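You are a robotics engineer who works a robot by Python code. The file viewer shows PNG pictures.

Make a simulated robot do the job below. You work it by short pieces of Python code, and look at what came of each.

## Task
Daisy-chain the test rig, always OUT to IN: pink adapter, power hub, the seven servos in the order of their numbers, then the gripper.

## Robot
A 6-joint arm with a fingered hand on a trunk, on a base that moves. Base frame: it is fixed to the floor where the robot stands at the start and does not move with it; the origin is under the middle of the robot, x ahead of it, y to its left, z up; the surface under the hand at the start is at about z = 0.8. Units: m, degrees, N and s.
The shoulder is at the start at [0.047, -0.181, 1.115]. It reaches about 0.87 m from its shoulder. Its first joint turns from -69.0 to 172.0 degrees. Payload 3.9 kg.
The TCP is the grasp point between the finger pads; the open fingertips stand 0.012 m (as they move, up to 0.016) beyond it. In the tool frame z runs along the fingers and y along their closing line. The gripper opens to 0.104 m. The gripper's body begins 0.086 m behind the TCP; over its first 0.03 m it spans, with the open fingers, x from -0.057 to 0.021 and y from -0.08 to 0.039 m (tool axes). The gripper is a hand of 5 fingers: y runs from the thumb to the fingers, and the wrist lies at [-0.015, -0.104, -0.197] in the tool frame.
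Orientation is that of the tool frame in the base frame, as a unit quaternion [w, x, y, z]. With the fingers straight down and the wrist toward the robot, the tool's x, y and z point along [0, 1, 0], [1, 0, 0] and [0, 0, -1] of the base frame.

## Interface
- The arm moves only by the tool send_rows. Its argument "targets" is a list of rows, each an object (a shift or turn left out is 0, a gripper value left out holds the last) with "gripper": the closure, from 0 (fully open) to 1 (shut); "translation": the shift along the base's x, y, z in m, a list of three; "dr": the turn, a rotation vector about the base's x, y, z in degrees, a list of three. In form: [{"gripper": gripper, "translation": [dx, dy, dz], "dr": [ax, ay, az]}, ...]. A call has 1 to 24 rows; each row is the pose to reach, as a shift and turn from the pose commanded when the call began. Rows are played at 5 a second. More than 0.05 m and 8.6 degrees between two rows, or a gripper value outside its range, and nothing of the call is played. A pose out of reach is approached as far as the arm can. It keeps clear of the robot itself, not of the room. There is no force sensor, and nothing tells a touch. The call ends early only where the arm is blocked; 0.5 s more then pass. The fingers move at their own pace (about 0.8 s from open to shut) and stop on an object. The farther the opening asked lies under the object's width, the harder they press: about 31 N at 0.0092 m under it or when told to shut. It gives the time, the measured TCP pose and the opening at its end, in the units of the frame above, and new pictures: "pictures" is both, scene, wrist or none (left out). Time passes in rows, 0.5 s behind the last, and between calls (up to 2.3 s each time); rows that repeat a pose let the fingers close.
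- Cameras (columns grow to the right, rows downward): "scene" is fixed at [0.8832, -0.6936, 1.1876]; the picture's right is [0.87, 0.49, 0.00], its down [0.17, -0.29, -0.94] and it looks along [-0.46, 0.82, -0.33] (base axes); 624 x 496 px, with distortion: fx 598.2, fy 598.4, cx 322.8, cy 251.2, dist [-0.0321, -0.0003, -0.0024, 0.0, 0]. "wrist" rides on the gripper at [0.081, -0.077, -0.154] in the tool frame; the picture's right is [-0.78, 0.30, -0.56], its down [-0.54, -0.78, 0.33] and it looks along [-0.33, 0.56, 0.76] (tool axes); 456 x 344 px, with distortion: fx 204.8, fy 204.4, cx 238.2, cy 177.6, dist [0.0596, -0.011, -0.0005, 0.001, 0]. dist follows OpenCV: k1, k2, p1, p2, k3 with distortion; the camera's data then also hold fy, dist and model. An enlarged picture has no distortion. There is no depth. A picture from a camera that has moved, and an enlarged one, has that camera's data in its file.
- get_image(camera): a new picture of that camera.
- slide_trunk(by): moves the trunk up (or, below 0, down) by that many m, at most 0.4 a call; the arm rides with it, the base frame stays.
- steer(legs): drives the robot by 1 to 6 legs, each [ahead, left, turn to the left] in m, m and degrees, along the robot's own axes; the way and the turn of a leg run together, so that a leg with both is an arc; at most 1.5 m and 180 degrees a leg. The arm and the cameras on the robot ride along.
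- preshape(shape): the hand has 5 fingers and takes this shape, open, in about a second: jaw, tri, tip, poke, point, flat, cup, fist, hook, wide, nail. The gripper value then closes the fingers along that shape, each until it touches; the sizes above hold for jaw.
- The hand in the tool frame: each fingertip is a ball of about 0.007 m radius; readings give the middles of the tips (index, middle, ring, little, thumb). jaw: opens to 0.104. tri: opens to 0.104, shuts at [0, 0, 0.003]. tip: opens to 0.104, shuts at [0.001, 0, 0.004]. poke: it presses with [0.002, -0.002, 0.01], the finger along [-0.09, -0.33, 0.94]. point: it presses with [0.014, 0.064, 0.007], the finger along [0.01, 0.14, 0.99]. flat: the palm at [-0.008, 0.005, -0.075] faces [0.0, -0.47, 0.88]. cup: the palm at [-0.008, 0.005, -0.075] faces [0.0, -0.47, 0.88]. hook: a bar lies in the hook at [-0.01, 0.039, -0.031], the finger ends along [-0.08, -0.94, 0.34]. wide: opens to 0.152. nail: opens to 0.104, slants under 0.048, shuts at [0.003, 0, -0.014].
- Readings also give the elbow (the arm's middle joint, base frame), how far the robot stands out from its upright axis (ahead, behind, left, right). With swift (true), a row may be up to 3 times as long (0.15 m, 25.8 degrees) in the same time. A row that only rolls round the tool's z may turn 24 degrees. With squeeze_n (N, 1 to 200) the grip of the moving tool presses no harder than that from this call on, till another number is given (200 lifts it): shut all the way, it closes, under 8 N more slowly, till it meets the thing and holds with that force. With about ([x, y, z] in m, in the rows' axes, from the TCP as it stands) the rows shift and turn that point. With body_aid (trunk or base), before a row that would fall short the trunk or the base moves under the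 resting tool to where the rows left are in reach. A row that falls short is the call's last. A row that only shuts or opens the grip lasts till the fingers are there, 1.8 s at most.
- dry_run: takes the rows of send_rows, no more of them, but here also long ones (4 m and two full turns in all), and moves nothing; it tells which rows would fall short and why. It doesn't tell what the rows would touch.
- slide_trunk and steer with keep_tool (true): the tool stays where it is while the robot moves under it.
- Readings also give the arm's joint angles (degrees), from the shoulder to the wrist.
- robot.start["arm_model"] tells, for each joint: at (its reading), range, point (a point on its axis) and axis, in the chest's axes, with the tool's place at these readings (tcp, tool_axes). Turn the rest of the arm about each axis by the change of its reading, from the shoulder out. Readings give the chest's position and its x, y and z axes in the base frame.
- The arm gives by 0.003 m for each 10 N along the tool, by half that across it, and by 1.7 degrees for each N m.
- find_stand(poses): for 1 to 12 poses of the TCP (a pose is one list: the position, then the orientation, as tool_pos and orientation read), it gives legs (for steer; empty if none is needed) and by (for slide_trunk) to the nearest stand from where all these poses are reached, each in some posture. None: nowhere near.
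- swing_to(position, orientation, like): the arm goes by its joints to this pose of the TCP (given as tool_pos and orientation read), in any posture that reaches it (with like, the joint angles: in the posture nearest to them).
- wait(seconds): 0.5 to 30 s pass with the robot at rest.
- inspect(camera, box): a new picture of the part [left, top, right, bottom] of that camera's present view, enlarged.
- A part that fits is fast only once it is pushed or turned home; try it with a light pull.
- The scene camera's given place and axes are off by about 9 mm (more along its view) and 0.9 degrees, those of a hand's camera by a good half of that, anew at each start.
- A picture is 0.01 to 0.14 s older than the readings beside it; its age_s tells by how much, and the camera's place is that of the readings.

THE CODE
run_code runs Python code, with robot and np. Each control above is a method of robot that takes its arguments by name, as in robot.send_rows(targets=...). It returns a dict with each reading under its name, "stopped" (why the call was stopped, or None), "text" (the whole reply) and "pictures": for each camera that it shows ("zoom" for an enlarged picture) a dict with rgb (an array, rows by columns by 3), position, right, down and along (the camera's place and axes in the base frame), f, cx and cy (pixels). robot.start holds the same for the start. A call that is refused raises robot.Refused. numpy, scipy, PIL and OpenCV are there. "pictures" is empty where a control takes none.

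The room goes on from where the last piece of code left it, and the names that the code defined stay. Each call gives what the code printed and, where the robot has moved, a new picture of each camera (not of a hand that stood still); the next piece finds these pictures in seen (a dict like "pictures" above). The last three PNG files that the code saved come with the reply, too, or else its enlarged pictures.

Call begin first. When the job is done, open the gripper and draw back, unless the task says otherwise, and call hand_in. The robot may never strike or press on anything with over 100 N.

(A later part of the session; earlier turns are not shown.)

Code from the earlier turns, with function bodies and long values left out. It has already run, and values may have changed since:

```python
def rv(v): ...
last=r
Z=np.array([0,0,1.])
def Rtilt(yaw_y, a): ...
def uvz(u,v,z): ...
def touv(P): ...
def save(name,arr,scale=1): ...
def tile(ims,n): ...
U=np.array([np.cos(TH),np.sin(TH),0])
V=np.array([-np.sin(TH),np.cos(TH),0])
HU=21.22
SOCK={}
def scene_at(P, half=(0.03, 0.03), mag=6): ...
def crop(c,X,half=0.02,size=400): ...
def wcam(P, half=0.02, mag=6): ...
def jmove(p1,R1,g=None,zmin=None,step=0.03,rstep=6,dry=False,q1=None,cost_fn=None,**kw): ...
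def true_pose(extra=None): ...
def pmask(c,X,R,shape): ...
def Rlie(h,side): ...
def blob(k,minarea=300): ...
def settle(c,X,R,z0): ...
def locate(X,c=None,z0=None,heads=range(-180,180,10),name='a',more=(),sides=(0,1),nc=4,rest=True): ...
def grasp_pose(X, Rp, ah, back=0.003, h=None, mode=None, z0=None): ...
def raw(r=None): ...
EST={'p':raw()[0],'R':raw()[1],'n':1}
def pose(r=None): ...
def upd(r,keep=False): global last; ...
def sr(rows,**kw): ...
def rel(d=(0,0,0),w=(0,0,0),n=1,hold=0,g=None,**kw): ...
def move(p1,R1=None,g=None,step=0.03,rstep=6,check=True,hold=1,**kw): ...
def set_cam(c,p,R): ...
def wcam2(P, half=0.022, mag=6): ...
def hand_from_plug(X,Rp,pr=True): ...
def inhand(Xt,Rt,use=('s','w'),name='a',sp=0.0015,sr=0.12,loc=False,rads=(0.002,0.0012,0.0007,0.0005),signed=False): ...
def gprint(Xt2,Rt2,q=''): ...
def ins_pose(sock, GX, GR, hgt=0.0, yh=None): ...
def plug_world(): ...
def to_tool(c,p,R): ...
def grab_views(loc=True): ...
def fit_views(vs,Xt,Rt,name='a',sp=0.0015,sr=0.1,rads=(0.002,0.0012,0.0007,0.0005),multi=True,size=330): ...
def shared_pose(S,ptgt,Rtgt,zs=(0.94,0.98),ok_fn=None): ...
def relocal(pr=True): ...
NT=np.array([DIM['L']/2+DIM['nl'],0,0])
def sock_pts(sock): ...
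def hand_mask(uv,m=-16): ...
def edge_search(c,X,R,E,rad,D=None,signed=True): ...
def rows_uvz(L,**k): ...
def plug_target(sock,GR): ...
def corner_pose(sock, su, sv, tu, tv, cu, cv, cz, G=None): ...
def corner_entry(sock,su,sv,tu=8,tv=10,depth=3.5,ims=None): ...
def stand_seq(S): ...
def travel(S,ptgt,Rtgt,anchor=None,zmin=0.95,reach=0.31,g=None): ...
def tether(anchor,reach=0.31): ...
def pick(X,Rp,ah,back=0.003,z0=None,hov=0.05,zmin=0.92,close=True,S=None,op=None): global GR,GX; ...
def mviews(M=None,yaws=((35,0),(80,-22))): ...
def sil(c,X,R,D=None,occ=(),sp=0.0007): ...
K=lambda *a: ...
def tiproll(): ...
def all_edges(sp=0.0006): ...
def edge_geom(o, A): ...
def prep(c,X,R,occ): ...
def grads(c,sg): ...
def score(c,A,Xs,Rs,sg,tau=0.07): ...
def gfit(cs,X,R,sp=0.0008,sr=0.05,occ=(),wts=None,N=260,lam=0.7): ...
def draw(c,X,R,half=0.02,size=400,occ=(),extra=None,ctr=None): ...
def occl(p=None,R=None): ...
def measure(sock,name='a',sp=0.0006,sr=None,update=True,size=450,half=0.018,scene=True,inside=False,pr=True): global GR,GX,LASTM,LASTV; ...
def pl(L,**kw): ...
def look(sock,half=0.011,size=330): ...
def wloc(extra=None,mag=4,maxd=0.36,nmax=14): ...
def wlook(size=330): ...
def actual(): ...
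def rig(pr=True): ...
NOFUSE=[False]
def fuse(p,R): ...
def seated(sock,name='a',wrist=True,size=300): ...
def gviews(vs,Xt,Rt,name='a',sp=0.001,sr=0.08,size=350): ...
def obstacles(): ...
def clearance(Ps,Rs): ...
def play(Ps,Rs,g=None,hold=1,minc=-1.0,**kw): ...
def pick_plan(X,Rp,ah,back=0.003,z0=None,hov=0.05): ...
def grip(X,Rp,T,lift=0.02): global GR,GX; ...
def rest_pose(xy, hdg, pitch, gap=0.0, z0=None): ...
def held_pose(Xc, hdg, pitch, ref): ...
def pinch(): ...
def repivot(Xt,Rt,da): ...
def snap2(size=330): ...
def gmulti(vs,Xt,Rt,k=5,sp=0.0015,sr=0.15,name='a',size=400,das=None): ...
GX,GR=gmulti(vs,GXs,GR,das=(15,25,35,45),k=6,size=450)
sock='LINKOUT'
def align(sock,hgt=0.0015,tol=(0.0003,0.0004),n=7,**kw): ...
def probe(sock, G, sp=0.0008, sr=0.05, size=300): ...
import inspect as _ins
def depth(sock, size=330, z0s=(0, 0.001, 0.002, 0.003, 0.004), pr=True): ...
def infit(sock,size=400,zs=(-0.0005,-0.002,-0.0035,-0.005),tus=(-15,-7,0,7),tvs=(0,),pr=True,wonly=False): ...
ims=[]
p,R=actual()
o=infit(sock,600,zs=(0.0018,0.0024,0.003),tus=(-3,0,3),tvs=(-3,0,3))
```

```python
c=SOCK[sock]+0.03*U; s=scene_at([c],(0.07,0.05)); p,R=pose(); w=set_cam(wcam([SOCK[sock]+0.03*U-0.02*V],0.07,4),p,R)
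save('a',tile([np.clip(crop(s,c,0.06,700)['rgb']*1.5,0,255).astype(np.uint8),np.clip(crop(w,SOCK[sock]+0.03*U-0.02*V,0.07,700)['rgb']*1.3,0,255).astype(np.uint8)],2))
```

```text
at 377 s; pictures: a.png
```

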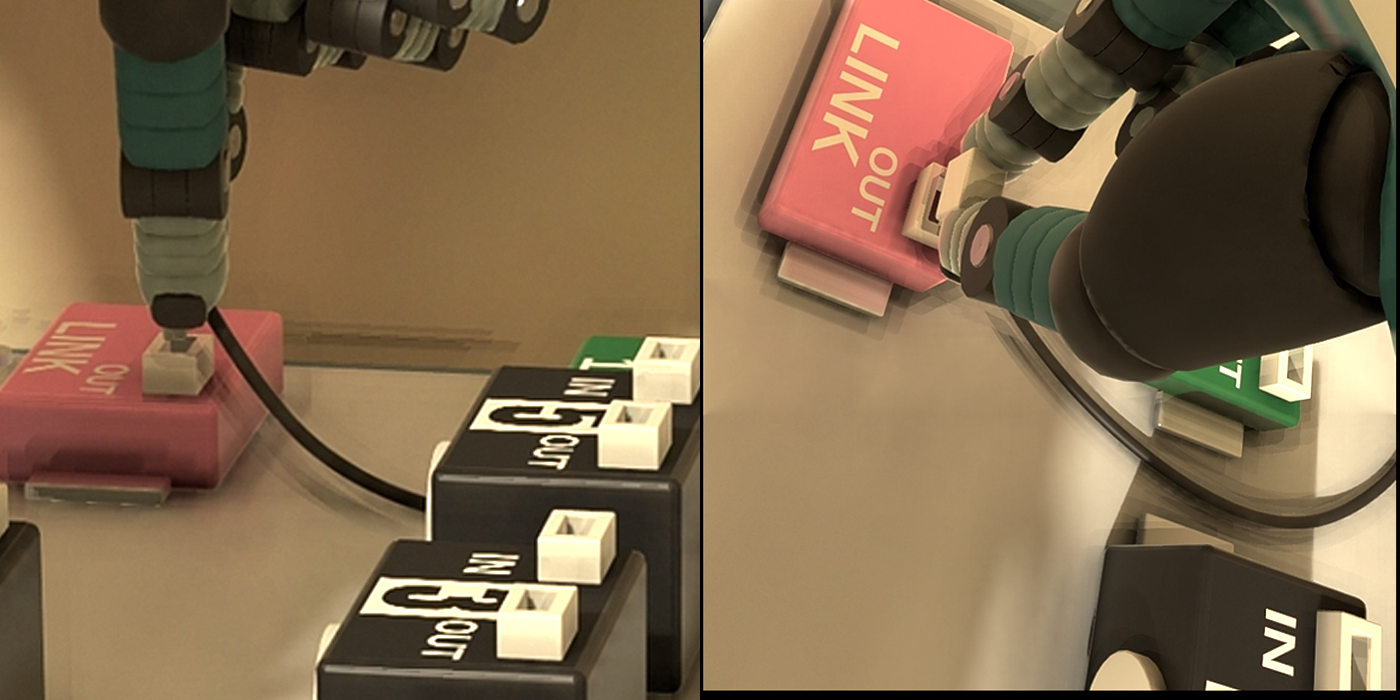

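```python
p,R=pose(); R0=np.stack([-Z,V,np.cross(-Z,V)],1)
R1=rv(np.radians(3.4*Z))@rv(np.radians(-1.6*V+3.0*U))@R0; X1=SOCK[sock]+uvz(-0.1,-0.65,2.0)/1000-R1@NT
print(np.degrees(touv(R1[:,0])[:2]), np.degrees(-touv(R1[:,1])[0]))
if (R.T@R1)[1,1]*GR[1,1]<0: R1=R1@np.diag([1,-1,-1.])
GX,GR=R.T@(X1-p),R.T@R1; gprint(GX,GR)
p1,Rr=ins_pose(sock,GX,GR,0.005); move(p1,Rr,step=0.004)
e,X,Rp=measure(sock,sp=0.0005,sr=(0.03,0.03,0.03),size=600); gprint(GX,GR)
```

```text
[1.4184 3.0878] 3.4351502624178907
in hand [ 2.6 -6.8  5.7] W a 81.3 n.y -0.4 roll 7.1 pinch in plug [-2.   6.5  3. ] 
tip-sock [0.07 0.29 5.15] tilt [0.  1.5] yaw 0.8 [(0.67, 23), (0.66, 42)] loc 4 | vs rigid [ 0.1 -0.1 -0.2] tips d 17.0 roll 12.7 ny 4.0
in hand [ 2.4 -7.2  5.9] W a 81.3 n.y 1.1 roll 7.9 pinch in plug [-2.   6.9  3.1]
at 378 s; pictures: scene, wrist, a.png
```

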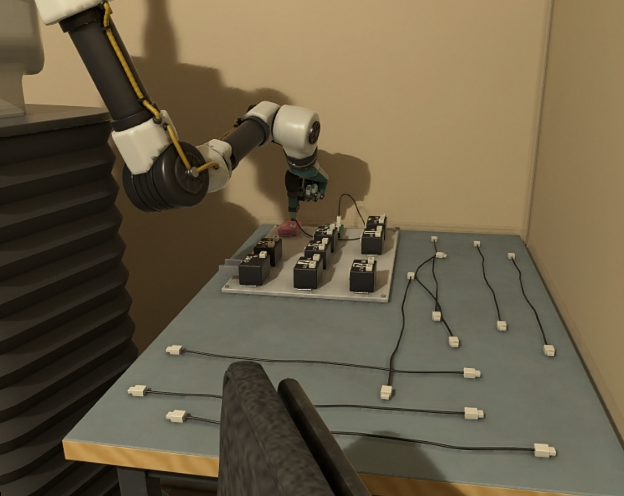

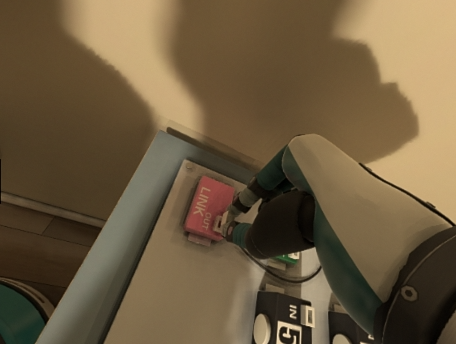

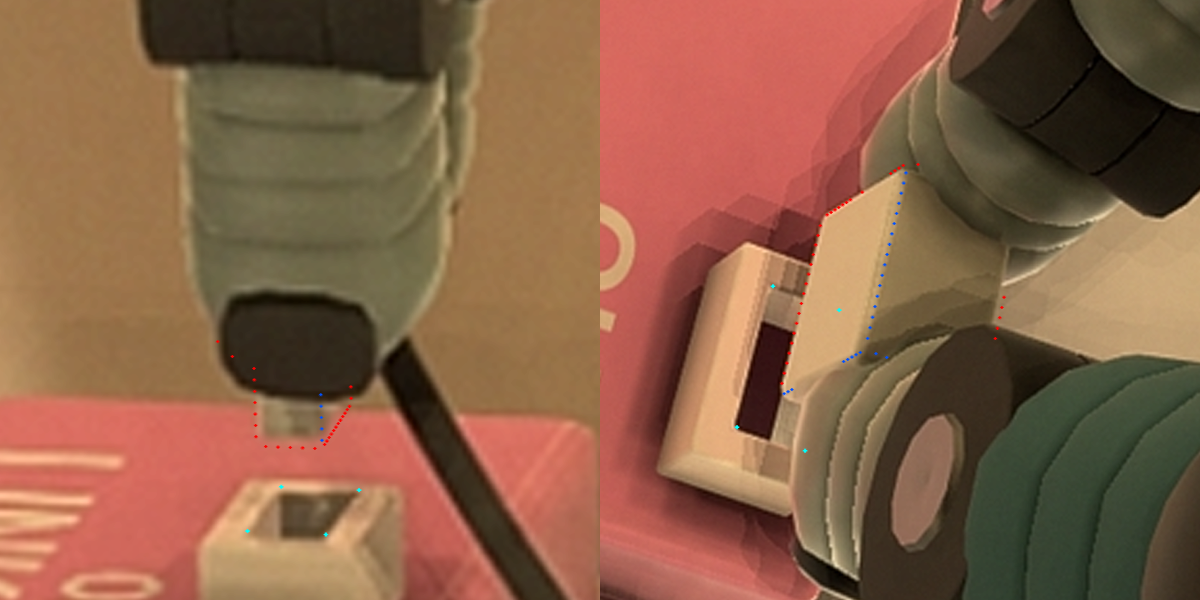

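```python
e=align(sock); NOFUSE[0]=True
def track(sock,Xp,Rp,size=300,sp=(0.0008,0.00025,0.00025),sr=0.03,dzs=(0,-0.001,-0.002)):
    # follows the plug from its last pose; nose kept on the socket's axis
    p,R=actual(); c=SOCK[sock]+0.006*Z; w=set_cam(wcam([c],0.02),p,R); s=scene_at([c],(0.02,0.02)); f=np.array(last['fingertips'])
    oc=occl(p,R)+[(SOCK[sock]-0.005*Z-0.007*V,SOCK[sock]-0.005*Z+0.003*V,0.005)]; z0=(Xp+Rp@NT-SOCK[sock])[2]; best=None
    for dz in dzs:
        X1=SOCK[sock]+(z0+dz)*Z-Rp@NT; X,R2,q=gfit([w],X1,Rp,np.array(sp),sr,oc,N=140); sc=(q[0][0]-0.25)*q[0][1]
        if best is None or sc>best[0]: best=(sc,X,R2,q)
    sc,X,R2,q=best; e=touv(X+R2@NT-SOCK[sock])*1000; lag=touv(p-pose()[0])*1000; wd=touv(R2[:,1]); wd*=np.sign(wd[1])
    print('tip',e.round(1),'tilt',np.degrees(touv(R2[:,0])[:2]).round(1),'yaw',round(np.degrees(-wd[0]),1),'lag',lag.round(1),q,'rigid z',round((p+R@GX+R@GR@NT-SOCK[sock])[2]*1000,1),'pads',[(touv(p+R@x-SOCK[sock])*1000).round(1).tolist() for x in f[[0,4]]])
    return X,R2,np.vstack([crop(s,c,0.014,size)['rgb'],draw(w,X,R2,0.014,size,occ=oc,ctr=c)]),e,lag
X,Rp=plug_world(); ims=[]
for dz in (0.002,0.0015,0.0015):
    rel(-dz*Z,n=2,hold=1); X,Rp,im,e,lag=track(sock,X-dz*Z*0.5,Rp,400,dzs=(0.0007,0,-0.001)); ims.append(im)
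save('a',np.hstack(ims))
```

```text
tip-sock [-0.32  0.22  1.67] tilt [-0.1  0.3] yaw 0.7 [(0.65, 22), (0.67, 44)] loc 4 | vs rigid [-0.1  0.   0.2] tips d 17.0 roll 12.7 ny 2.6
tip-sock [ 0.96 -0.29  1.23] tilt [0.  0.6] yaw 0.9 [(0.66, 22), (0.66, 44)] loc 4 | vs rigid [ 0.   0.1 -0. ] tips d 17.0 roll 12.7 ny 2.2
tip-sock [-0.56  0.68  1.63] tilt [-0.   0.9] yaw 1.0 [(0.67, 22), (0.66, 45)] loc 4 | vs rigid [-0.  -0.   0.1] tips d 17.0 roll 12.7 ny 1.8
tip-sock [-0.51 -0.45  0.94] tilt [0.2 0.6] yaw 0.3 [(0.61, 23), (0.67, 44)] loc 5 | vs rigid [0. 0. 0.] tips d 17.0 roll 12.7 ny 1.6
tip-sock [-0.52 -0.27  2.59] tilt [0.3 0.9] yaw 0.5 [(0.69, 23), (0.67, 44)] loc 5 | vs rigid [ 0.   0.1 -0. ] tips d 17.0 roll 12.7 ny 1.2
tip-sock [0.68 0.07 1.2 ] tilt [0.2 1.3] yaw 0.7 [(0.63, 23), (0.67, 44)] loc 5 | vs rigid [ 0.   0.1 -0. ] tips d 17.0 roll 12.7 ny 1.0
tip-sock [ 0.02 -0.14  1.85] tilt [ 0.1 -0.1] yaw 0.3 [(0.68, 24), (0.67, 45)] loc 5 | vs rigid [ 0. -0.  0.] tips d 17.0 roll 12.7 ny 0.6
tip [-0.3 -0.1  0.5] tilt [-1.5  0. ] yaw 0.2 lag [0.1 0.1 0.2] [(0.67, 46)] rigid z 0.0 pads [[2.1, 8.7, 14.4], [3.1, -8.3, 14.3]]
tip [-0.2 -0.1 -1.3] tilt [-0.  -0.4] yaw -0.0 lag [-0.5  0.2  0.4] [(0.63, 51)] rigid z -1.2 pads [[1.8, 8.7, 14.8], [3.6, -9.0, 13.0]]
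tip [-0.2 -0.1 -1.7] tilt [-0.2 -0.9] yaw 3.5 lag [-0.2  0.2  0.9] [(0.62, 50)] rigid z -2.2 pads [[0.9, 9.7, 11.7], [3.8, -7.8, 11.9]]
at 384 s; pictures: scene, wrist, a.png
```

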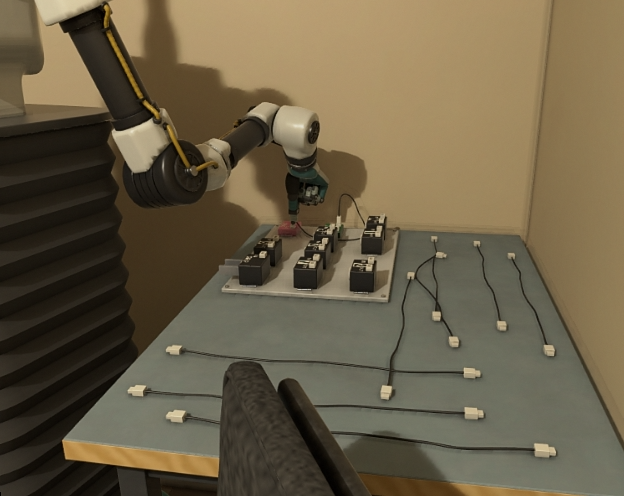

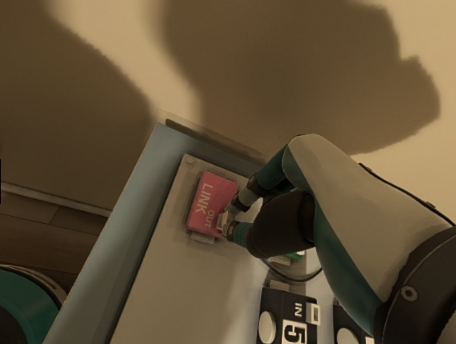

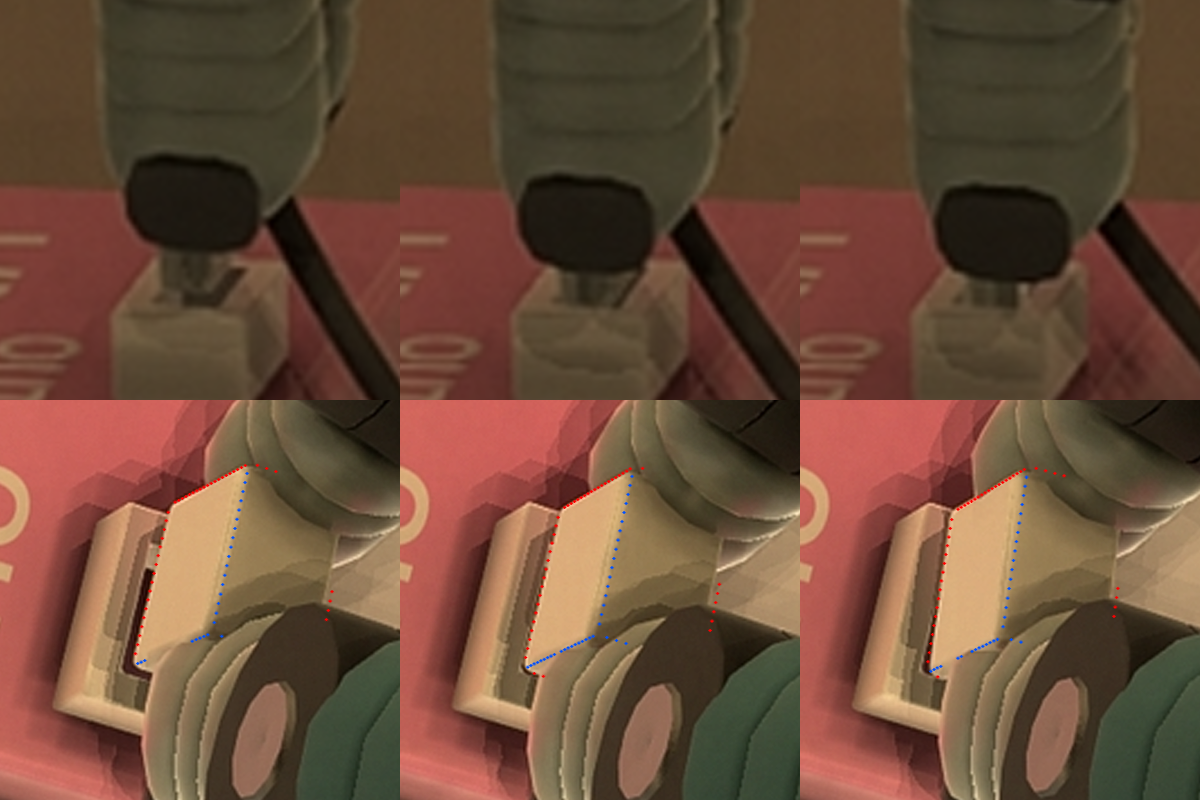

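```python
ims=[]
for dz in (0.0015,0.0015,0.0015):
    rel(-dz*Z,n=2,hold=1); X,Rp,im,e,lag=track(sock,X,Rp,400,dzs=(0,-0.001,-0.002,-0.0035)); ims.append(im)
    if e[2]<-5: break
save('a',np.hstack(ims))
```

```text
tip [-0.1 -0.  -2.2] tilt [-1.  -1.4] yaw 4.6 lag [0.  0.3 2.1] [(0.64, 49)] rigid z -2.6 pads [[1.1, 9.8, 11.3], [4.0, -7.7, 11.5]]
tip [-0.2 -0.1 -1.8] tilt [-2.5 -1.9] yaw 4.7 lag [0.3 0.5 3.2] [(0.62, 54)] rigid z -3.0 pads [[1.4, 10.0, 10.9], [4.3, -7.5, 11.1]]
tip [-0.2 -0.1 -1.4] tilt [-5.1 -1.1] yaw 4.4 lag [1.1 0.7 3.7] [(0.58, 64)] rigid z -4.0 pads [[2.4, 8.7, 9.7], [5.1, -7.3, 10.1]]
at 387 s; pictures: scene, wrist, a.png
```

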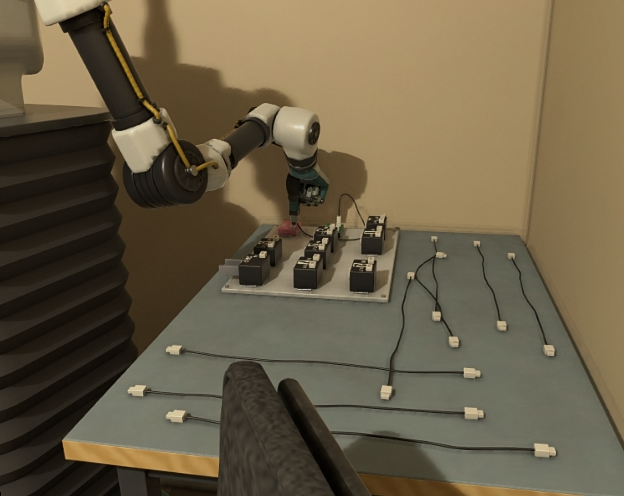

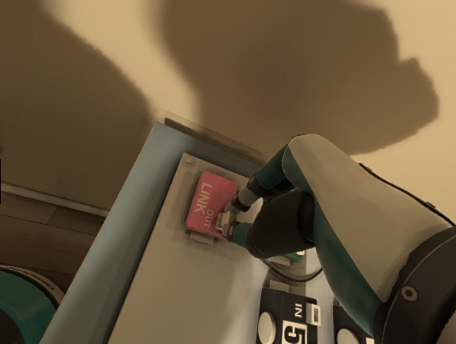

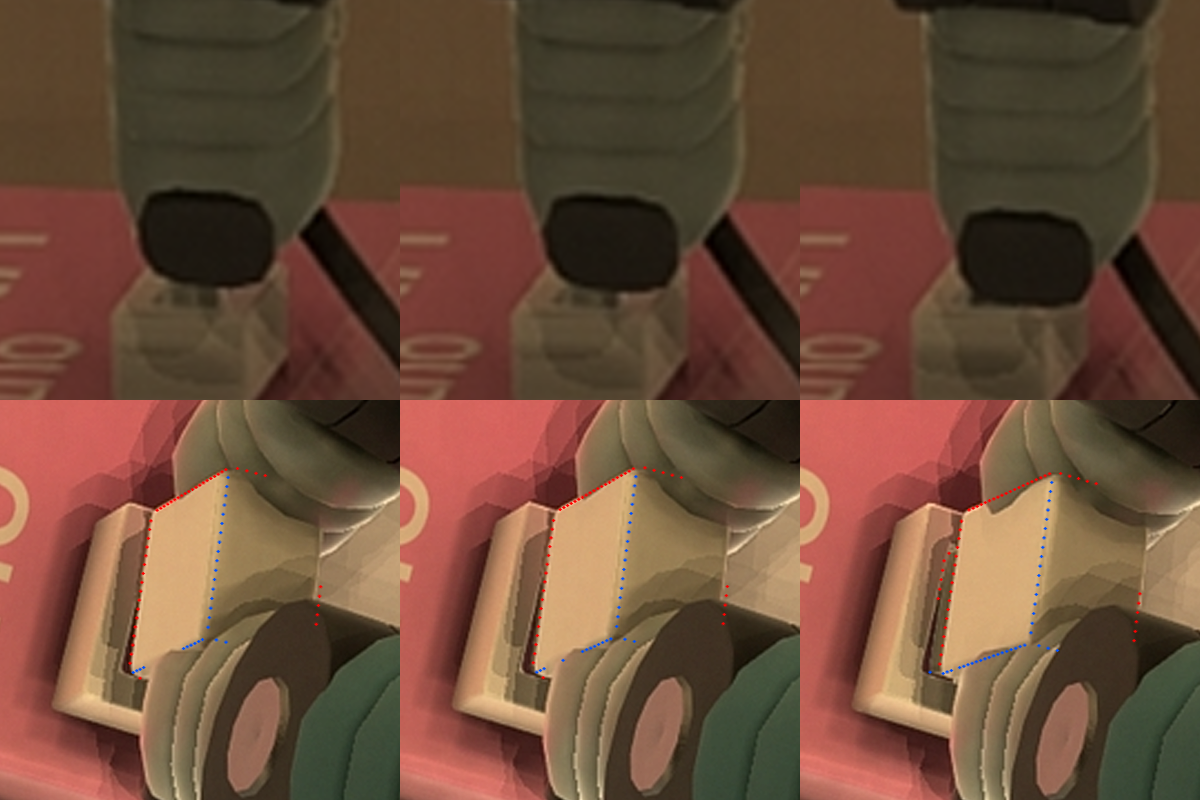

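```python
print(last['text'][:900]); ims=[]
rel(0.002*Z-0.0012*U,n=2,hold=1); X,Rp,im,e,lag=track(sock,X,Rp,400,dzs=(0,-0.001)); ims.append(im); print(tiproll(),last.get('opening'))
for sq in (8,10):
    rel(n=1,hold=3,g=1,squeeze_n=sq); X,Rp,im,e,lag=track(sock,X,Rp,400,dzs=(0,-0.001)); ims.append(im); print(sq,tiproll(),last.get('opening'))
    f=np.array(last['fingertips'])
    if np.linalg.norm(f[0]-f[4])<0.0155 or abs(f[0,0]-f[4,0])>0.0055: break
save('a',np.hstack(ims)); print(last.keys())
```

```text
t: 386.6
tool_pos: [0.2084, 0.3284, 0.8452]
orientation: [-0.07, -0.103, 0.992, -0.034]
grip_width: 0.0
shape: tip
fingertips: [[0.0027, 0.0007, 0.0045], [-0.0087, -0.0019, -0.0584], [-0.0249, -0.0046, -0.0654], [-0.0374, -0.0064, -0.0701], [-0.0025, -0.0147, 0.0042]]
joint angles: [11.0, 12.6, 0.0, 93.3, 23.3, -70.9, -3.6]
elbow: [0.233, -0.0633, 1.0104]
joints allow a turn about the tool's z of: [150.0, -90.0]
trunk travel left (down, up): [-0.424, 0.033]
robot x, y, heading: [-0.0084, -0.1826, 95.2]
stands out: [0.544, 0.308, 0.284, 0.36]
chest position: [-0.0048, -0.2167, 1.3218]
chest axes: [[-0.0923, 0.9957, -0.0033], [-0.9957, -0.0923, 0.0025], [0.0022, 0.0035, 1.0]]
tip [-0.   0.1 -2.8] tilt [-3.4 -0.6] yaw 4.7 lag [1.3 0.3 2.4] [(0.63, 41)] rigid z -3.3 pads [[1.1, 9.5, 10.7], [4.1, -7.7, 10.8]]
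tips d 17.5 roll 19.9 ny -0.2 None
tip [ 0.5 -0.1 -4.6] tilt [-1.  -0.1] yaw 4.5 lag [0.6 1.1 2. ] [(0.64, 36)] rigid z -3.6 pads [[0.7, 7.8, 11.5], [3.5, -9.9, 11.2]]
8 tips d 17.9 roll 18.8 ny 1.0 None
dict_keys(['stopped', 'text', 't', 'tool_pos', 'orientation', 'grip_width', 'shape', 'fingertips', 'joint angles', 'elbow', "joints allow a turn about the tool's z of", 'trunk travel left (down, up)', 'robot x, y, heading', 'stands out', 'chest position', 'chest axes', 'pictures'])
at 388 s; pictures: scene, wrist, a.png
```

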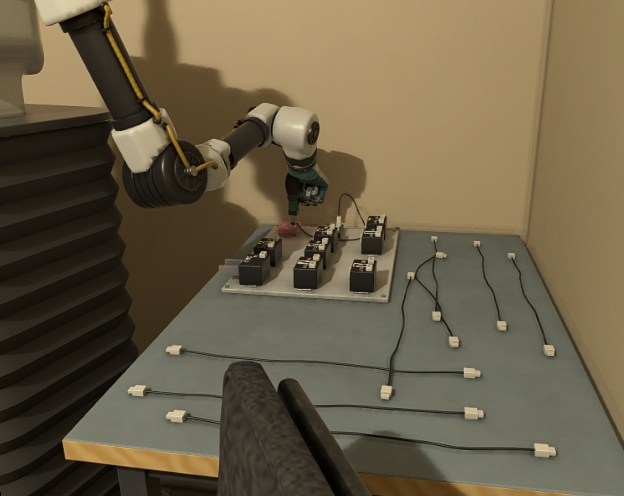

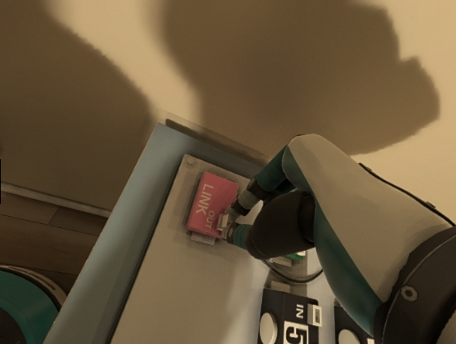

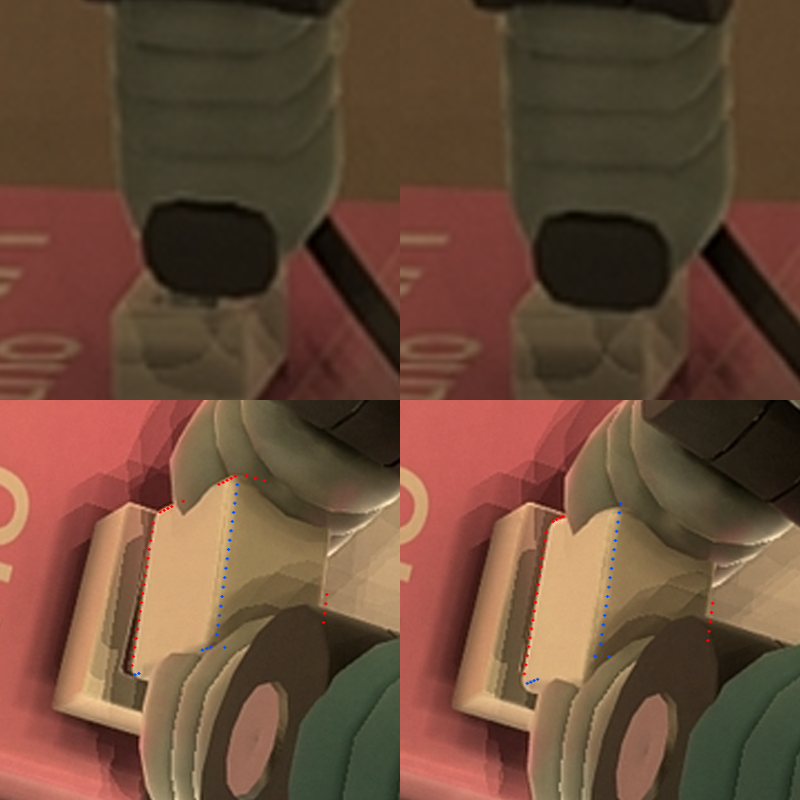

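```python
o=infit(sock,500,zs=(-0.002,-0.0035),tus=(-5,0,5),tvs=(-10,-5,0,5,10)); save('a',o[2]); print(last['fingertips'])
```

```text
14.0 tip [ 0.   0.2 -1.9] tilt [ 1.5 10.2] yaw 4.9 [(0.41, 7), (0.58, 50)]
13.8 tip [-0.3 -0.5 -2. ] tilt [-1.1  4.6] yaw 3.6 [(0.43, 5), (0.6, 46)]
13.8 tip [-0.4 -0.5 -1.7] tilt [-0.7  4.8] yaw 3.7 [(0.43, 5), (0.57, 51)]
13.4 tip [-0.4  0.1 -1.7] tilt [-0.7  9.9] yaw 3.5 [(0.48, 7), (0.58, 48)]
lag [0.6 1.1 2. ] pads [[0.7, 7.8, 11.5], [3.5, -9.9, 11.2]]
[[0.0027, -0.0007, 0.0031], [-0.0095, -0.0019, -0.0593], [-0.0247, -0.0056, -0.0654], [-0.0374, -0.0064, -0.0701], [-0.003, -0.0177, 0.0035]]
at 388 s; pictures: a.png
```

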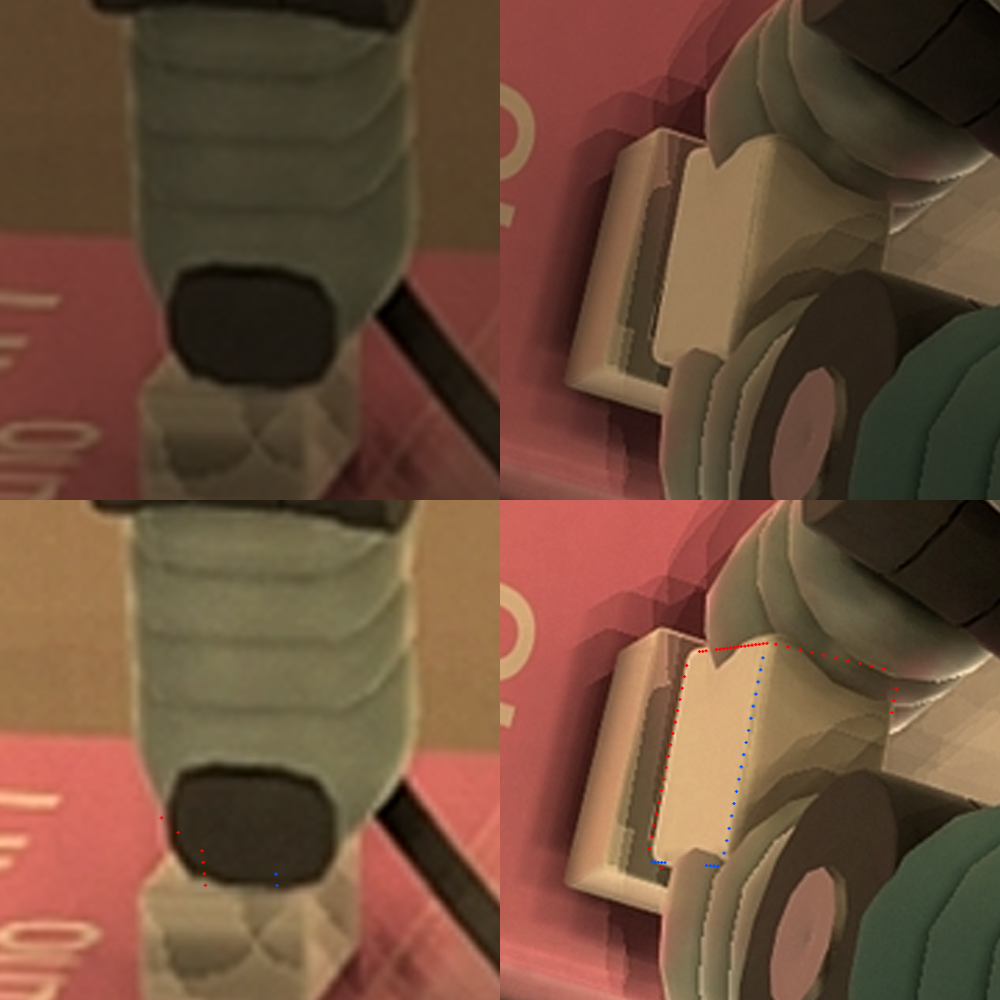

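```python
def infit2(sock,size=400,zs=(-0.002,-0.0035,-0.005),tus=(-4,4),tvs=(-6,0,6),pr=True,sp=(0.0006,0.0002,0.0002)):
    # nose held on the socket's axis, tilt and depth free
    p,R=actual(); R0=np.stack([-Z,V,np.cross(-Z,V)],1); c=SOCK[sock]+Z*0.006
    w=set_cam(wcam([c],0.02),p,R); s=scene_at([c],(0.02,0.02)); f=np.array(last['fingertips'])
    oc=[(a,b,r-0.0012) for a,b,r in occl(p,R)]+[(SOCK[sock]-0.005*Z-0.007*V,SOCK[sock]-0.005*Z+0.003*V,0.005)]; out=[]
    for z in zs:
      for tu in tus:
       for tv in tvs:
        R1=rv(np.radians(tu*V-tv*U))@R0; X1=SOCK[sock]+z*Z-R1@NT
        X,Rp,q=gfit([w],X1,R1,np.array([sp[0],0.0007,0.0007]),0.05,oc,N=120); a,b=q[-1]; e=touv(X+Rp@NT-SOCK[sock])*1000
        out.append(((a-0.25)*b-(np.maximum(np.abs(e[:2])-0.3,0)**2).sum()*6,X,Rp,q))
    out.sort(key=lambda x:-x[0]); lag=touv(p-pose()[0])*1000
    for sc,X,Rp,q in out[:2]:
        wd=touv(Rp[:,1]); wd*=np.sign(wd[1])
        print('  ',round(sc,1),'tip',(touv(X+Rp@NT-SOCK[sock])*1000).round(1),'tilt',np.degrees(touv(Rp[:,0])[:2]).round(1),'yaw',round(np.degrees(-wd[0]),1),q)
    sc,X,Rp,q=out[0]; print('lag',lag.round(1),'pads',[(touv(p+R@x-SOCK[sock])*1000).round(1).tolist() for x in f[[0,4]]],tiproll())
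    return X,Rp,np.vstack([crop(s,c,0.014,size)['rgb'],draw(w,X,Rp,0.014,size,occ=oc,ctr=c)])
ims=[]
rel(0.002*V,n=2,hold=1); o=infit2(sock); ims.append(o[2])
rel(-0.0015*Z-0.0003*U,n=2,hold=1); o=infit2(sock); ims.append(o[2])
rel(-0.0015*Z-0.0003*U,n=2,hold=1); o=infit2(sock); ims.append(o[2])
save('a',np.hstack(ims))
```

```text
18.0 tip [-0.3 -0.2 -2.2] tilt [-1.5  4.9] yaw 4.3 [(0.55, 60)]
   18.0 tip [-0.3 -0.3 -1.8] tilt [-1.  5.] yaw 4.3 [(0.55, 60)]
lag [0.8 0.1 1.8] pads [[1.2, 7.2, 11.6], [3.7, -9.0, 11.0]] tips d 16.4 roll 18.6 ny 2.3
   16.8 tip [ 0.1  0.2 -3.6] tilt [-1.5  6.2] yaw 3.5 [(0.58, 51)]
   16.8 tip [ 0.1  0.3 -3.3] tilt [-1.2  7.2] yaw 3.0 [(0.55, 56)]
lag [0.9 0.  3.1] pads [[1.0, 7.2, 11.5], [3.5, -9.0, 10.9]] tips d 16.4 roll 18.6 ny 2.3
   18.0 tip [-0.  -0.5 -5.5] tilt [9.4 5.1] yaw 1.8 [(0.55, 61)]
   17.7 tip [-0.3 -0.3 -2.3] tilt [-1.5  6. ] yaw 4.2 [(0.54, 61)]
lag [1.2 0.6 3.1] pads [[1.0, 7.7, 9.9], [3.6, -8.6, 8.7]] tips d 16.6 roll 18.9 ny 4.5
at 391 s; pictures: scene, wrist, a.png
```

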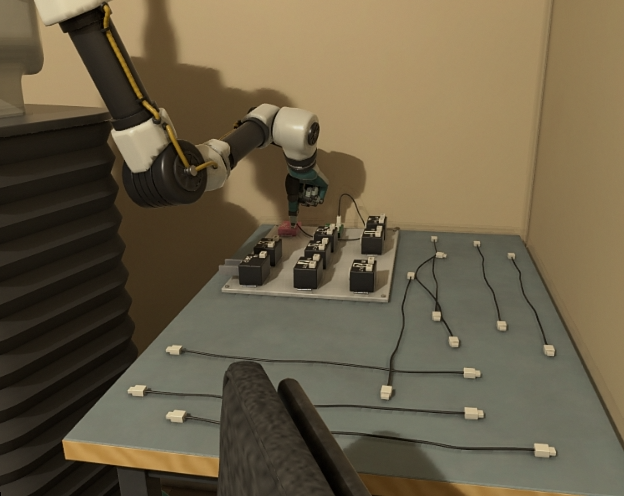

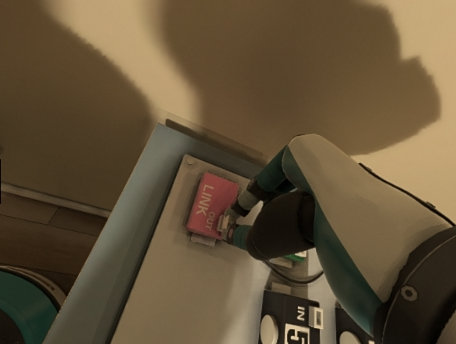

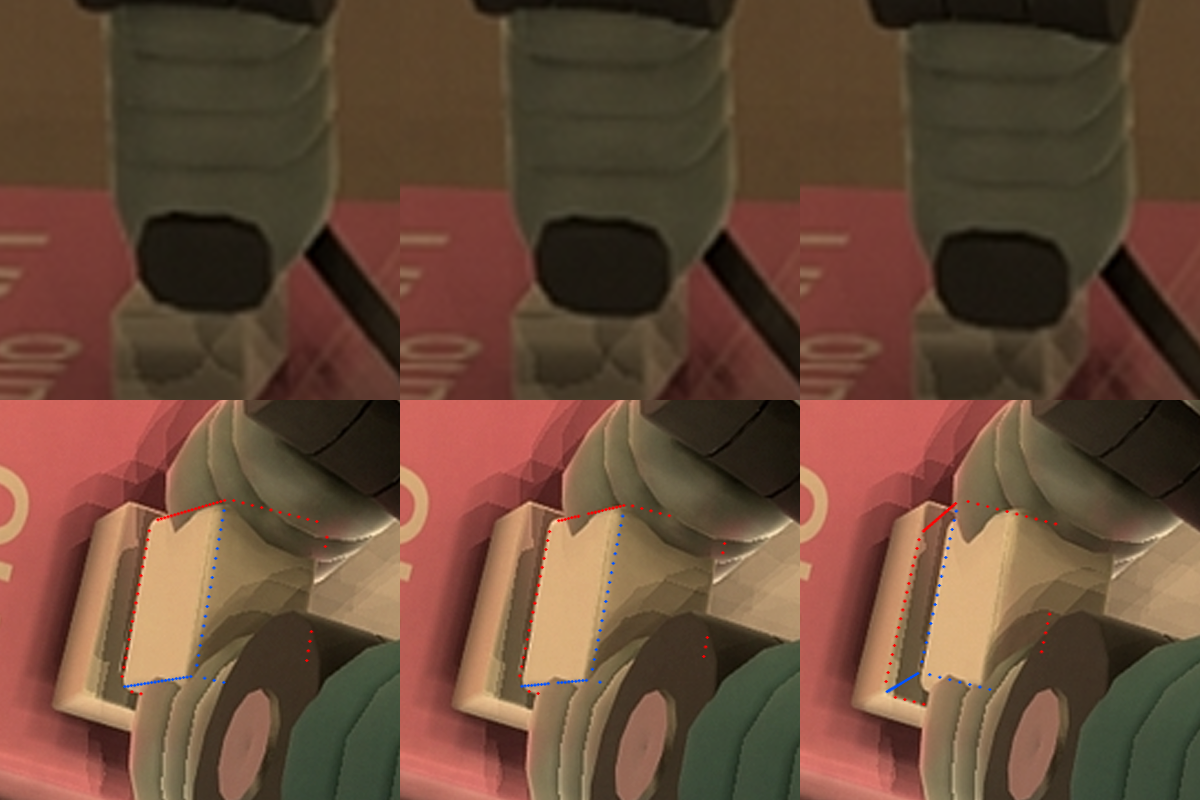

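```python
rel(0.0025*Z,n=2,hold=1); o=infit2(sock); save('a',o[2])
import types,os
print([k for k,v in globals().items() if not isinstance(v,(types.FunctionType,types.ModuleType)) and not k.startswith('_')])
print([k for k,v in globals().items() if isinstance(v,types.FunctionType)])
print(os.getcwd(),os.listdir('.'))
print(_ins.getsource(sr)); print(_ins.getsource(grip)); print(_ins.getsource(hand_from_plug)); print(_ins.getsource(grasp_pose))
```

```text
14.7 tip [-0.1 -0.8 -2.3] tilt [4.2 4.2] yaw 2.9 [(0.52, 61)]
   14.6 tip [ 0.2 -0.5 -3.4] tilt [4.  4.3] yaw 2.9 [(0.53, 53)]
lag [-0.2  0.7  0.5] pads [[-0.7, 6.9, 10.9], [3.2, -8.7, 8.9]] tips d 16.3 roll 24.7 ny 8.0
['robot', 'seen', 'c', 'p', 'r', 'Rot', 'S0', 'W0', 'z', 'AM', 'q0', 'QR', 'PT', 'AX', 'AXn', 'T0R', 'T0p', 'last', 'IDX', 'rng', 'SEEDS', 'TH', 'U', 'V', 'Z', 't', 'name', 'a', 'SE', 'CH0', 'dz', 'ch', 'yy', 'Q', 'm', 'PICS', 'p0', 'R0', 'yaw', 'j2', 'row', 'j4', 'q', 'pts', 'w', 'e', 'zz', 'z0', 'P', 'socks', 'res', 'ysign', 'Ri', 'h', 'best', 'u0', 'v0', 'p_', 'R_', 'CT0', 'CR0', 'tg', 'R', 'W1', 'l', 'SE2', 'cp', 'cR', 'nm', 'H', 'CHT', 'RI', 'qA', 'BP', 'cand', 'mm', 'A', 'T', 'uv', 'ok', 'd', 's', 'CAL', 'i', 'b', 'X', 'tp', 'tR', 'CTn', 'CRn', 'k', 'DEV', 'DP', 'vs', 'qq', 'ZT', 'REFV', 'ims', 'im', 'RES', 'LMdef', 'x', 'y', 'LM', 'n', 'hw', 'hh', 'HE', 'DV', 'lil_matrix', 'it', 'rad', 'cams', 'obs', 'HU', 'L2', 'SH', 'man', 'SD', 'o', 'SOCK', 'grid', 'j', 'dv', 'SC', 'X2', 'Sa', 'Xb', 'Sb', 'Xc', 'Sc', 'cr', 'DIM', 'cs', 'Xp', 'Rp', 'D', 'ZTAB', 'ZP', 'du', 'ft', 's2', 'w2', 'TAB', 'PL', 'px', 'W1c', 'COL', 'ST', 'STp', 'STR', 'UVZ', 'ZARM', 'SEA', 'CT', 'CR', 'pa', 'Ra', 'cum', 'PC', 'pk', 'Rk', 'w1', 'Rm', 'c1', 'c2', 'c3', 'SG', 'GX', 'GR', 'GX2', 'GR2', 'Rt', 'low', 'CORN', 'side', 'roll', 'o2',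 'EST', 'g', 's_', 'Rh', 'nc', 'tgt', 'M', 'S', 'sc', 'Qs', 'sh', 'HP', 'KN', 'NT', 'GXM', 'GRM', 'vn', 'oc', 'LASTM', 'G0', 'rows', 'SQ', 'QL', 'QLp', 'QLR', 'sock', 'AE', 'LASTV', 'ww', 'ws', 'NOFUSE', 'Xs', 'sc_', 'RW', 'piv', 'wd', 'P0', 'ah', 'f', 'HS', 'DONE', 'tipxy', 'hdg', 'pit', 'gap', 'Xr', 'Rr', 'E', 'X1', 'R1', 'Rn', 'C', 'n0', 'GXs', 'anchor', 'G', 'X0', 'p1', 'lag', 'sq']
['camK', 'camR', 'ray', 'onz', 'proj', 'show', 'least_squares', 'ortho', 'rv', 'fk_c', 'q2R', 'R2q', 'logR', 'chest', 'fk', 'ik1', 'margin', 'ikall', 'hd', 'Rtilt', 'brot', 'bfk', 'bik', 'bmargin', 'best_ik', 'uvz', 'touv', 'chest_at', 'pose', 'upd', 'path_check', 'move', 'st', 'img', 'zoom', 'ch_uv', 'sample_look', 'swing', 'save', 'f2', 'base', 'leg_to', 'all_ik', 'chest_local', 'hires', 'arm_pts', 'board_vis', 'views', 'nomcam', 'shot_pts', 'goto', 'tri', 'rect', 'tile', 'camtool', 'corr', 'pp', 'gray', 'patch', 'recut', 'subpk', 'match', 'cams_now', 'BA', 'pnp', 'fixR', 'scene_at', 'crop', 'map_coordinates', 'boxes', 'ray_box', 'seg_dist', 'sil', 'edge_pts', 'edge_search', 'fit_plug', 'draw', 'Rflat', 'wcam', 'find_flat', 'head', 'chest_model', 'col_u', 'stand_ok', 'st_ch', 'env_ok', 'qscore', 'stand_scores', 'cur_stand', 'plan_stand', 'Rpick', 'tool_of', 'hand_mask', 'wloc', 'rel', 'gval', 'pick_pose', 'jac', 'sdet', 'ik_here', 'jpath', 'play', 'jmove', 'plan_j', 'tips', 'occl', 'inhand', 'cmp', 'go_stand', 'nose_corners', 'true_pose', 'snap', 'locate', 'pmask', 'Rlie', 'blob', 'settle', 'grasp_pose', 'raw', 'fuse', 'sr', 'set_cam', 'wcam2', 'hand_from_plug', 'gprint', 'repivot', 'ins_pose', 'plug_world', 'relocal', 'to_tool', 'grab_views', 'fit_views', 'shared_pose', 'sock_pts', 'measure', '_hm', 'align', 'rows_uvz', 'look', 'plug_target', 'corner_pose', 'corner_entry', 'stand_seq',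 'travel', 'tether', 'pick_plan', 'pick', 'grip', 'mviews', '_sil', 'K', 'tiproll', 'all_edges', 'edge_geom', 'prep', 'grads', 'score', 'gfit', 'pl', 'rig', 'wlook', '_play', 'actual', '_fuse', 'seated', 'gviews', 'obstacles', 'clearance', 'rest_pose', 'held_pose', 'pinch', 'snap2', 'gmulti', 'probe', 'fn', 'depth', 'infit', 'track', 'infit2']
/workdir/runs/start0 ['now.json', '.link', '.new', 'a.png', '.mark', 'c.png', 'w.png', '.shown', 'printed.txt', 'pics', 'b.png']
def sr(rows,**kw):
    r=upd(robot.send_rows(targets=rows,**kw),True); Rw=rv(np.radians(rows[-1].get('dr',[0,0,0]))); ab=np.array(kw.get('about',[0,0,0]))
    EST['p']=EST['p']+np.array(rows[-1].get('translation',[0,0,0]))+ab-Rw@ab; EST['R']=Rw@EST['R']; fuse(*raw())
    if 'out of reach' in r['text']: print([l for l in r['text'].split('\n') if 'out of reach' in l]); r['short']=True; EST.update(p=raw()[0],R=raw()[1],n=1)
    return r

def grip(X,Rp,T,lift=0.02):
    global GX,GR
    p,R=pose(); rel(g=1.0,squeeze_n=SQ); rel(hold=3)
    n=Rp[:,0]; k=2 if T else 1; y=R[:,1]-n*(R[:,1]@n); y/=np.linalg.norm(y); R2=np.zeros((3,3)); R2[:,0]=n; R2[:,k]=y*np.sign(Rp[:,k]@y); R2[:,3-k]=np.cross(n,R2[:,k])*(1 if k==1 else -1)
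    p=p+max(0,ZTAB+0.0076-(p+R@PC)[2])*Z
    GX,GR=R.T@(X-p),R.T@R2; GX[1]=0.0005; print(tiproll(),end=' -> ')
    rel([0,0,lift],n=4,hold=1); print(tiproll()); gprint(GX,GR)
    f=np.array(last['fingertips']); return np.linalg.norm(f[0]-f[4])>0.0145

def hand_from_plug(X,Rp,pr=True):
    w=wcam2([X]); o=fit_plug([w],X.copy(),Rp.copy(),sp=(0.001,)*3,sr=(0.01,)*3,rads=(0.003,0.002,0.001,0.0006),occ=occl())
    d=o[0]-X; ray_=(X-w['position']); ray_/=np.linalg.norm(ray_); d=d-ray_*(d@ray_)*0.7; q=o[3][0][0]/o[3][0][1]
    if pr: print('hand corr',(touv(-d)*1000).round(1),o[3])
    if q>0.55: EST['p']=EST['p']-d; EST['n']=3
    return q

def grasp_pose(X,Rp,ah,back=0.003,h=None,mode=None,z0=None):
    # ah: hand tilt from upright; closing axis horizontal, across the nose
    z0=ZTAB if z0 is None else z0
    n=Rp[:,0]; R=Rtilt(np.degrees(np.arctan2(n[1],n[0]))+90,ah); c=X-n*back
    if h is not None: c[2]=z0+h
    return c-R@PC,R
at 391 s; pictures: scene, wrist, a.png
```

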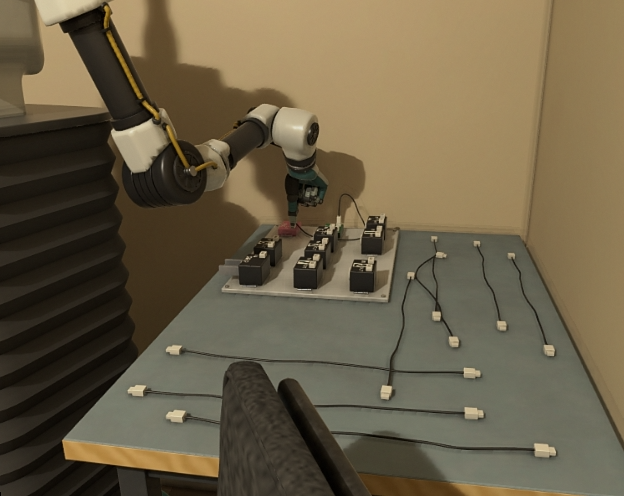

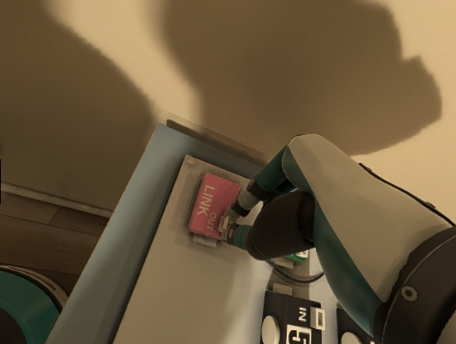

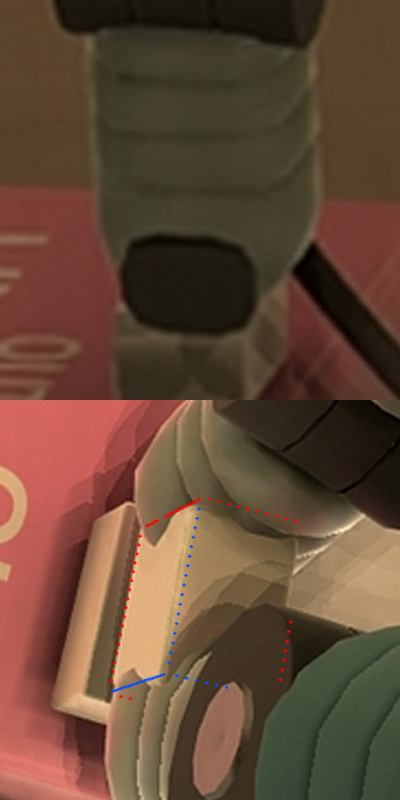

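```python
ims=[]
rel(n=1,hold=1,g=1,squeeze_n=6)
for k in range(3):
    rel(0.002*Z,n=2,hold=1); o=infit2(sock,zs=(0.003,0.001,-0.001,-0.003)); ims.append(o[2])
save('a',np.hstack(ims))
```

```text
20.0 tip [ 0.4  0.4 -2.8] tilt [ 6.5 -2.2] yaw 2.5 [(0.59, 59)]
   19.8 tip [-0.1 -0.1 -1.1] tilt [ 6.9 -2.1] yaw 2.5 [(0.57, 62)]
lag [-0.9  0.1 -0.6] pads [[-0.7, 11.3, 10.2], [1.9, -6.4, 9.4]] tips d 17.9 roll 18.2 ny 2.6
   19.2 tip [-0.2  0.2 -1.1] tilt [ 6.3 -5.6] yaw 2.1 [(0.55, 64)]
   18.0 tip [-0.2  0.5 -0.9] tilt [ 6.5 -3.1] yaw 3.3 [(0.54, 63)]
lag [-0.9  0.2 -1. ] pads [[-0.7, 11.4, 11.8], [1.9, -6.4, 11.1]] tips d 17.9 roll 18.2 ny 2.6
   18.8 tip [0.1 0.4 0.9] tilt [ 4.1 -4.3] yaw 2.5 [(0.57, 59)]
   18.7 tip [-0.6  0.2  3. ] tilt [ 4.5 -2. ] yaw 2.8 [(0.55, 64)]
lag [-0.6  0.   0.1] pads [[0.6, 10.2, 15.5], [2.2, -6.5, 14.1]] tips d 16.8 roll 15.3 ny 4.9
at 395 s; pictures: scene, wrist, a.png
```

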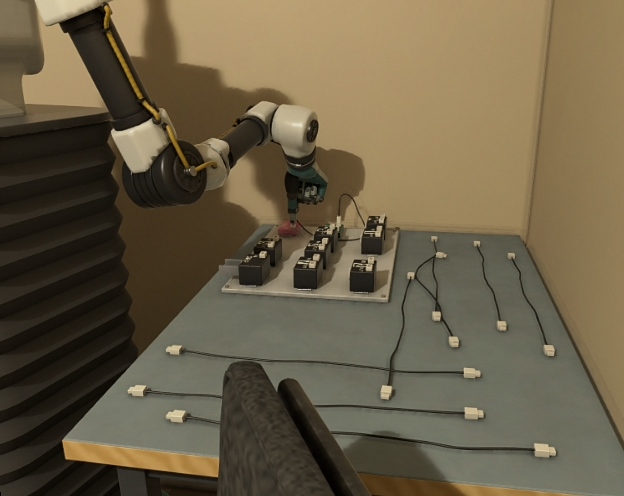

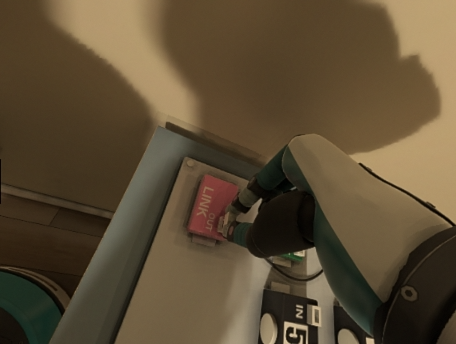

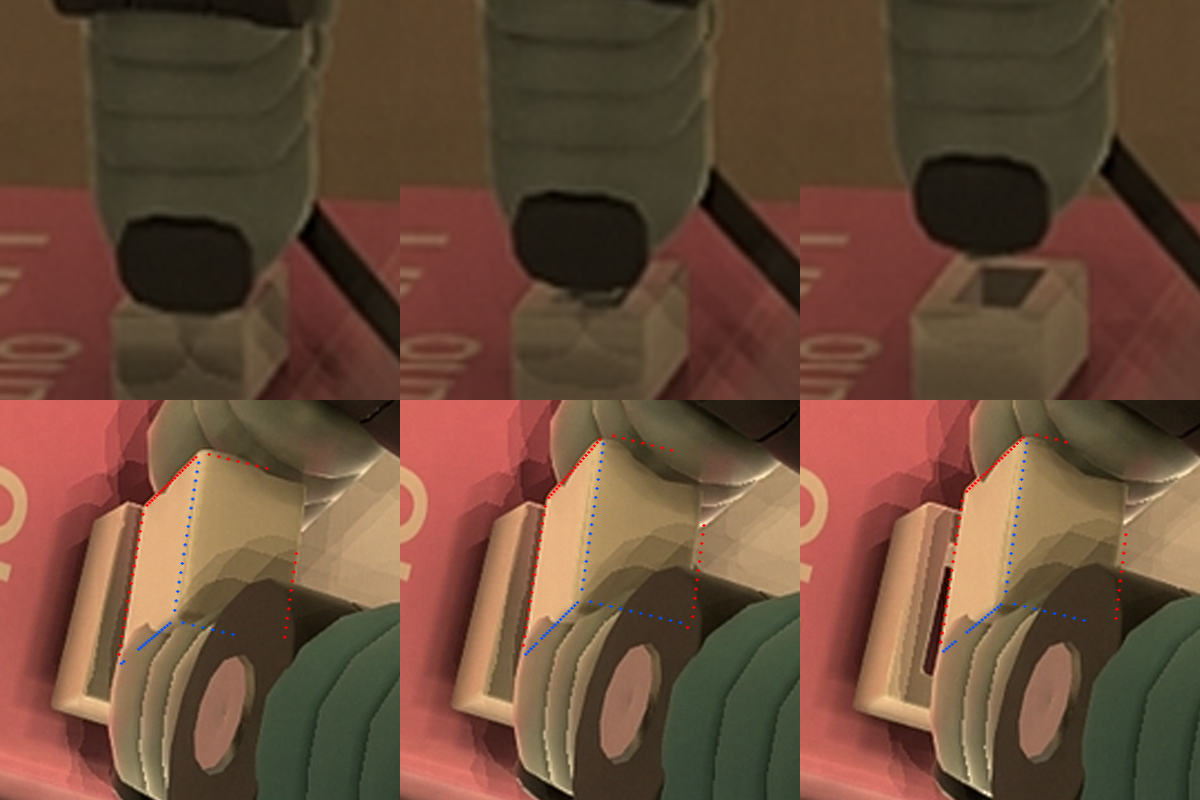

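```python
NOFUSE[0]=False
p,R=actual(); EST.update(p=p,R=R,n=4)
R0=np.stack([-Z,V,np.cross(-Z,V)],1)
o=infit(sock,400,zs=(0.003,0.0035,0.004),tus=(-6,-3),tvs=(0,3)); X,Rp=o[0],o[1]
if (R.T@Rp)[1,1]*GR[1,1]<0: Rp=Rp@np.diag([1,-1,-1.])
GX,GR=R.T@(X-p),R.T@Rp; gprint(GX,GR)
rel(0.015*Z,n=3)
Mb=uvz(0.315,0.165,0.85)
print(jmove(Mb,Rtilt(HU+25,0),zmin=0.85,dry=True))
```

```text
15.1 tip [-0.4  0.2  2.6] tilt [ 5.1 -2.6] yaw 2.0 [(0.75, 11), (0.58, 54)]
15.1 tip [-0.3  0.2  2.7] tilt [ 6.4 -1.8] yaw 1.8 [(0.75, 11), (0.58, 54)]
15.1 tip [-0.4  0.2  2.6] tilt [ 5.  -2.6] yaw 2.1 [(0.75, 11), (0.58, 54)]
15.1 tip [-0.4  0.2  2.6] tilt [ 5.  -2.5] yaw 2.1 [(0.74, 11), (0.58, 54)]
lag [ 0.  0. -0.] pads [[0.6, 10.3, 15.3], [2.2, -6.4, 13.9]]
in hand [ 1.9 -8.7  2.9] W a 75.9 n.y 1.4 roll 11.4 pinch in plug [1.1 8.3 2.7] 
q1 [  2.  -3.  98. -31. -76.  50.] viol 0.00 z 0.850..0.961 u 0.31..0.49 v 0.11..0.23 det 0.38
[[0.3092 0.2327 0.8642]
 [0.3811 0.1899 0.8934]
 [0.4337 0.1541 0.9249]
 [0.467  0.1297 0.9492]
 [0.4844 0.1172 0.9606]
 [0.4879 0.1138 0.9556]
 [0.4741 0.1165 0.9319]
 [0.4271 0.1281 0.8899]
 [0.315  0.165  0.85  ]]
at 396 s; pictures: scene, wrist, 2068_zoom.png, 2069_zoom.png, 2070_zoom.png
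```

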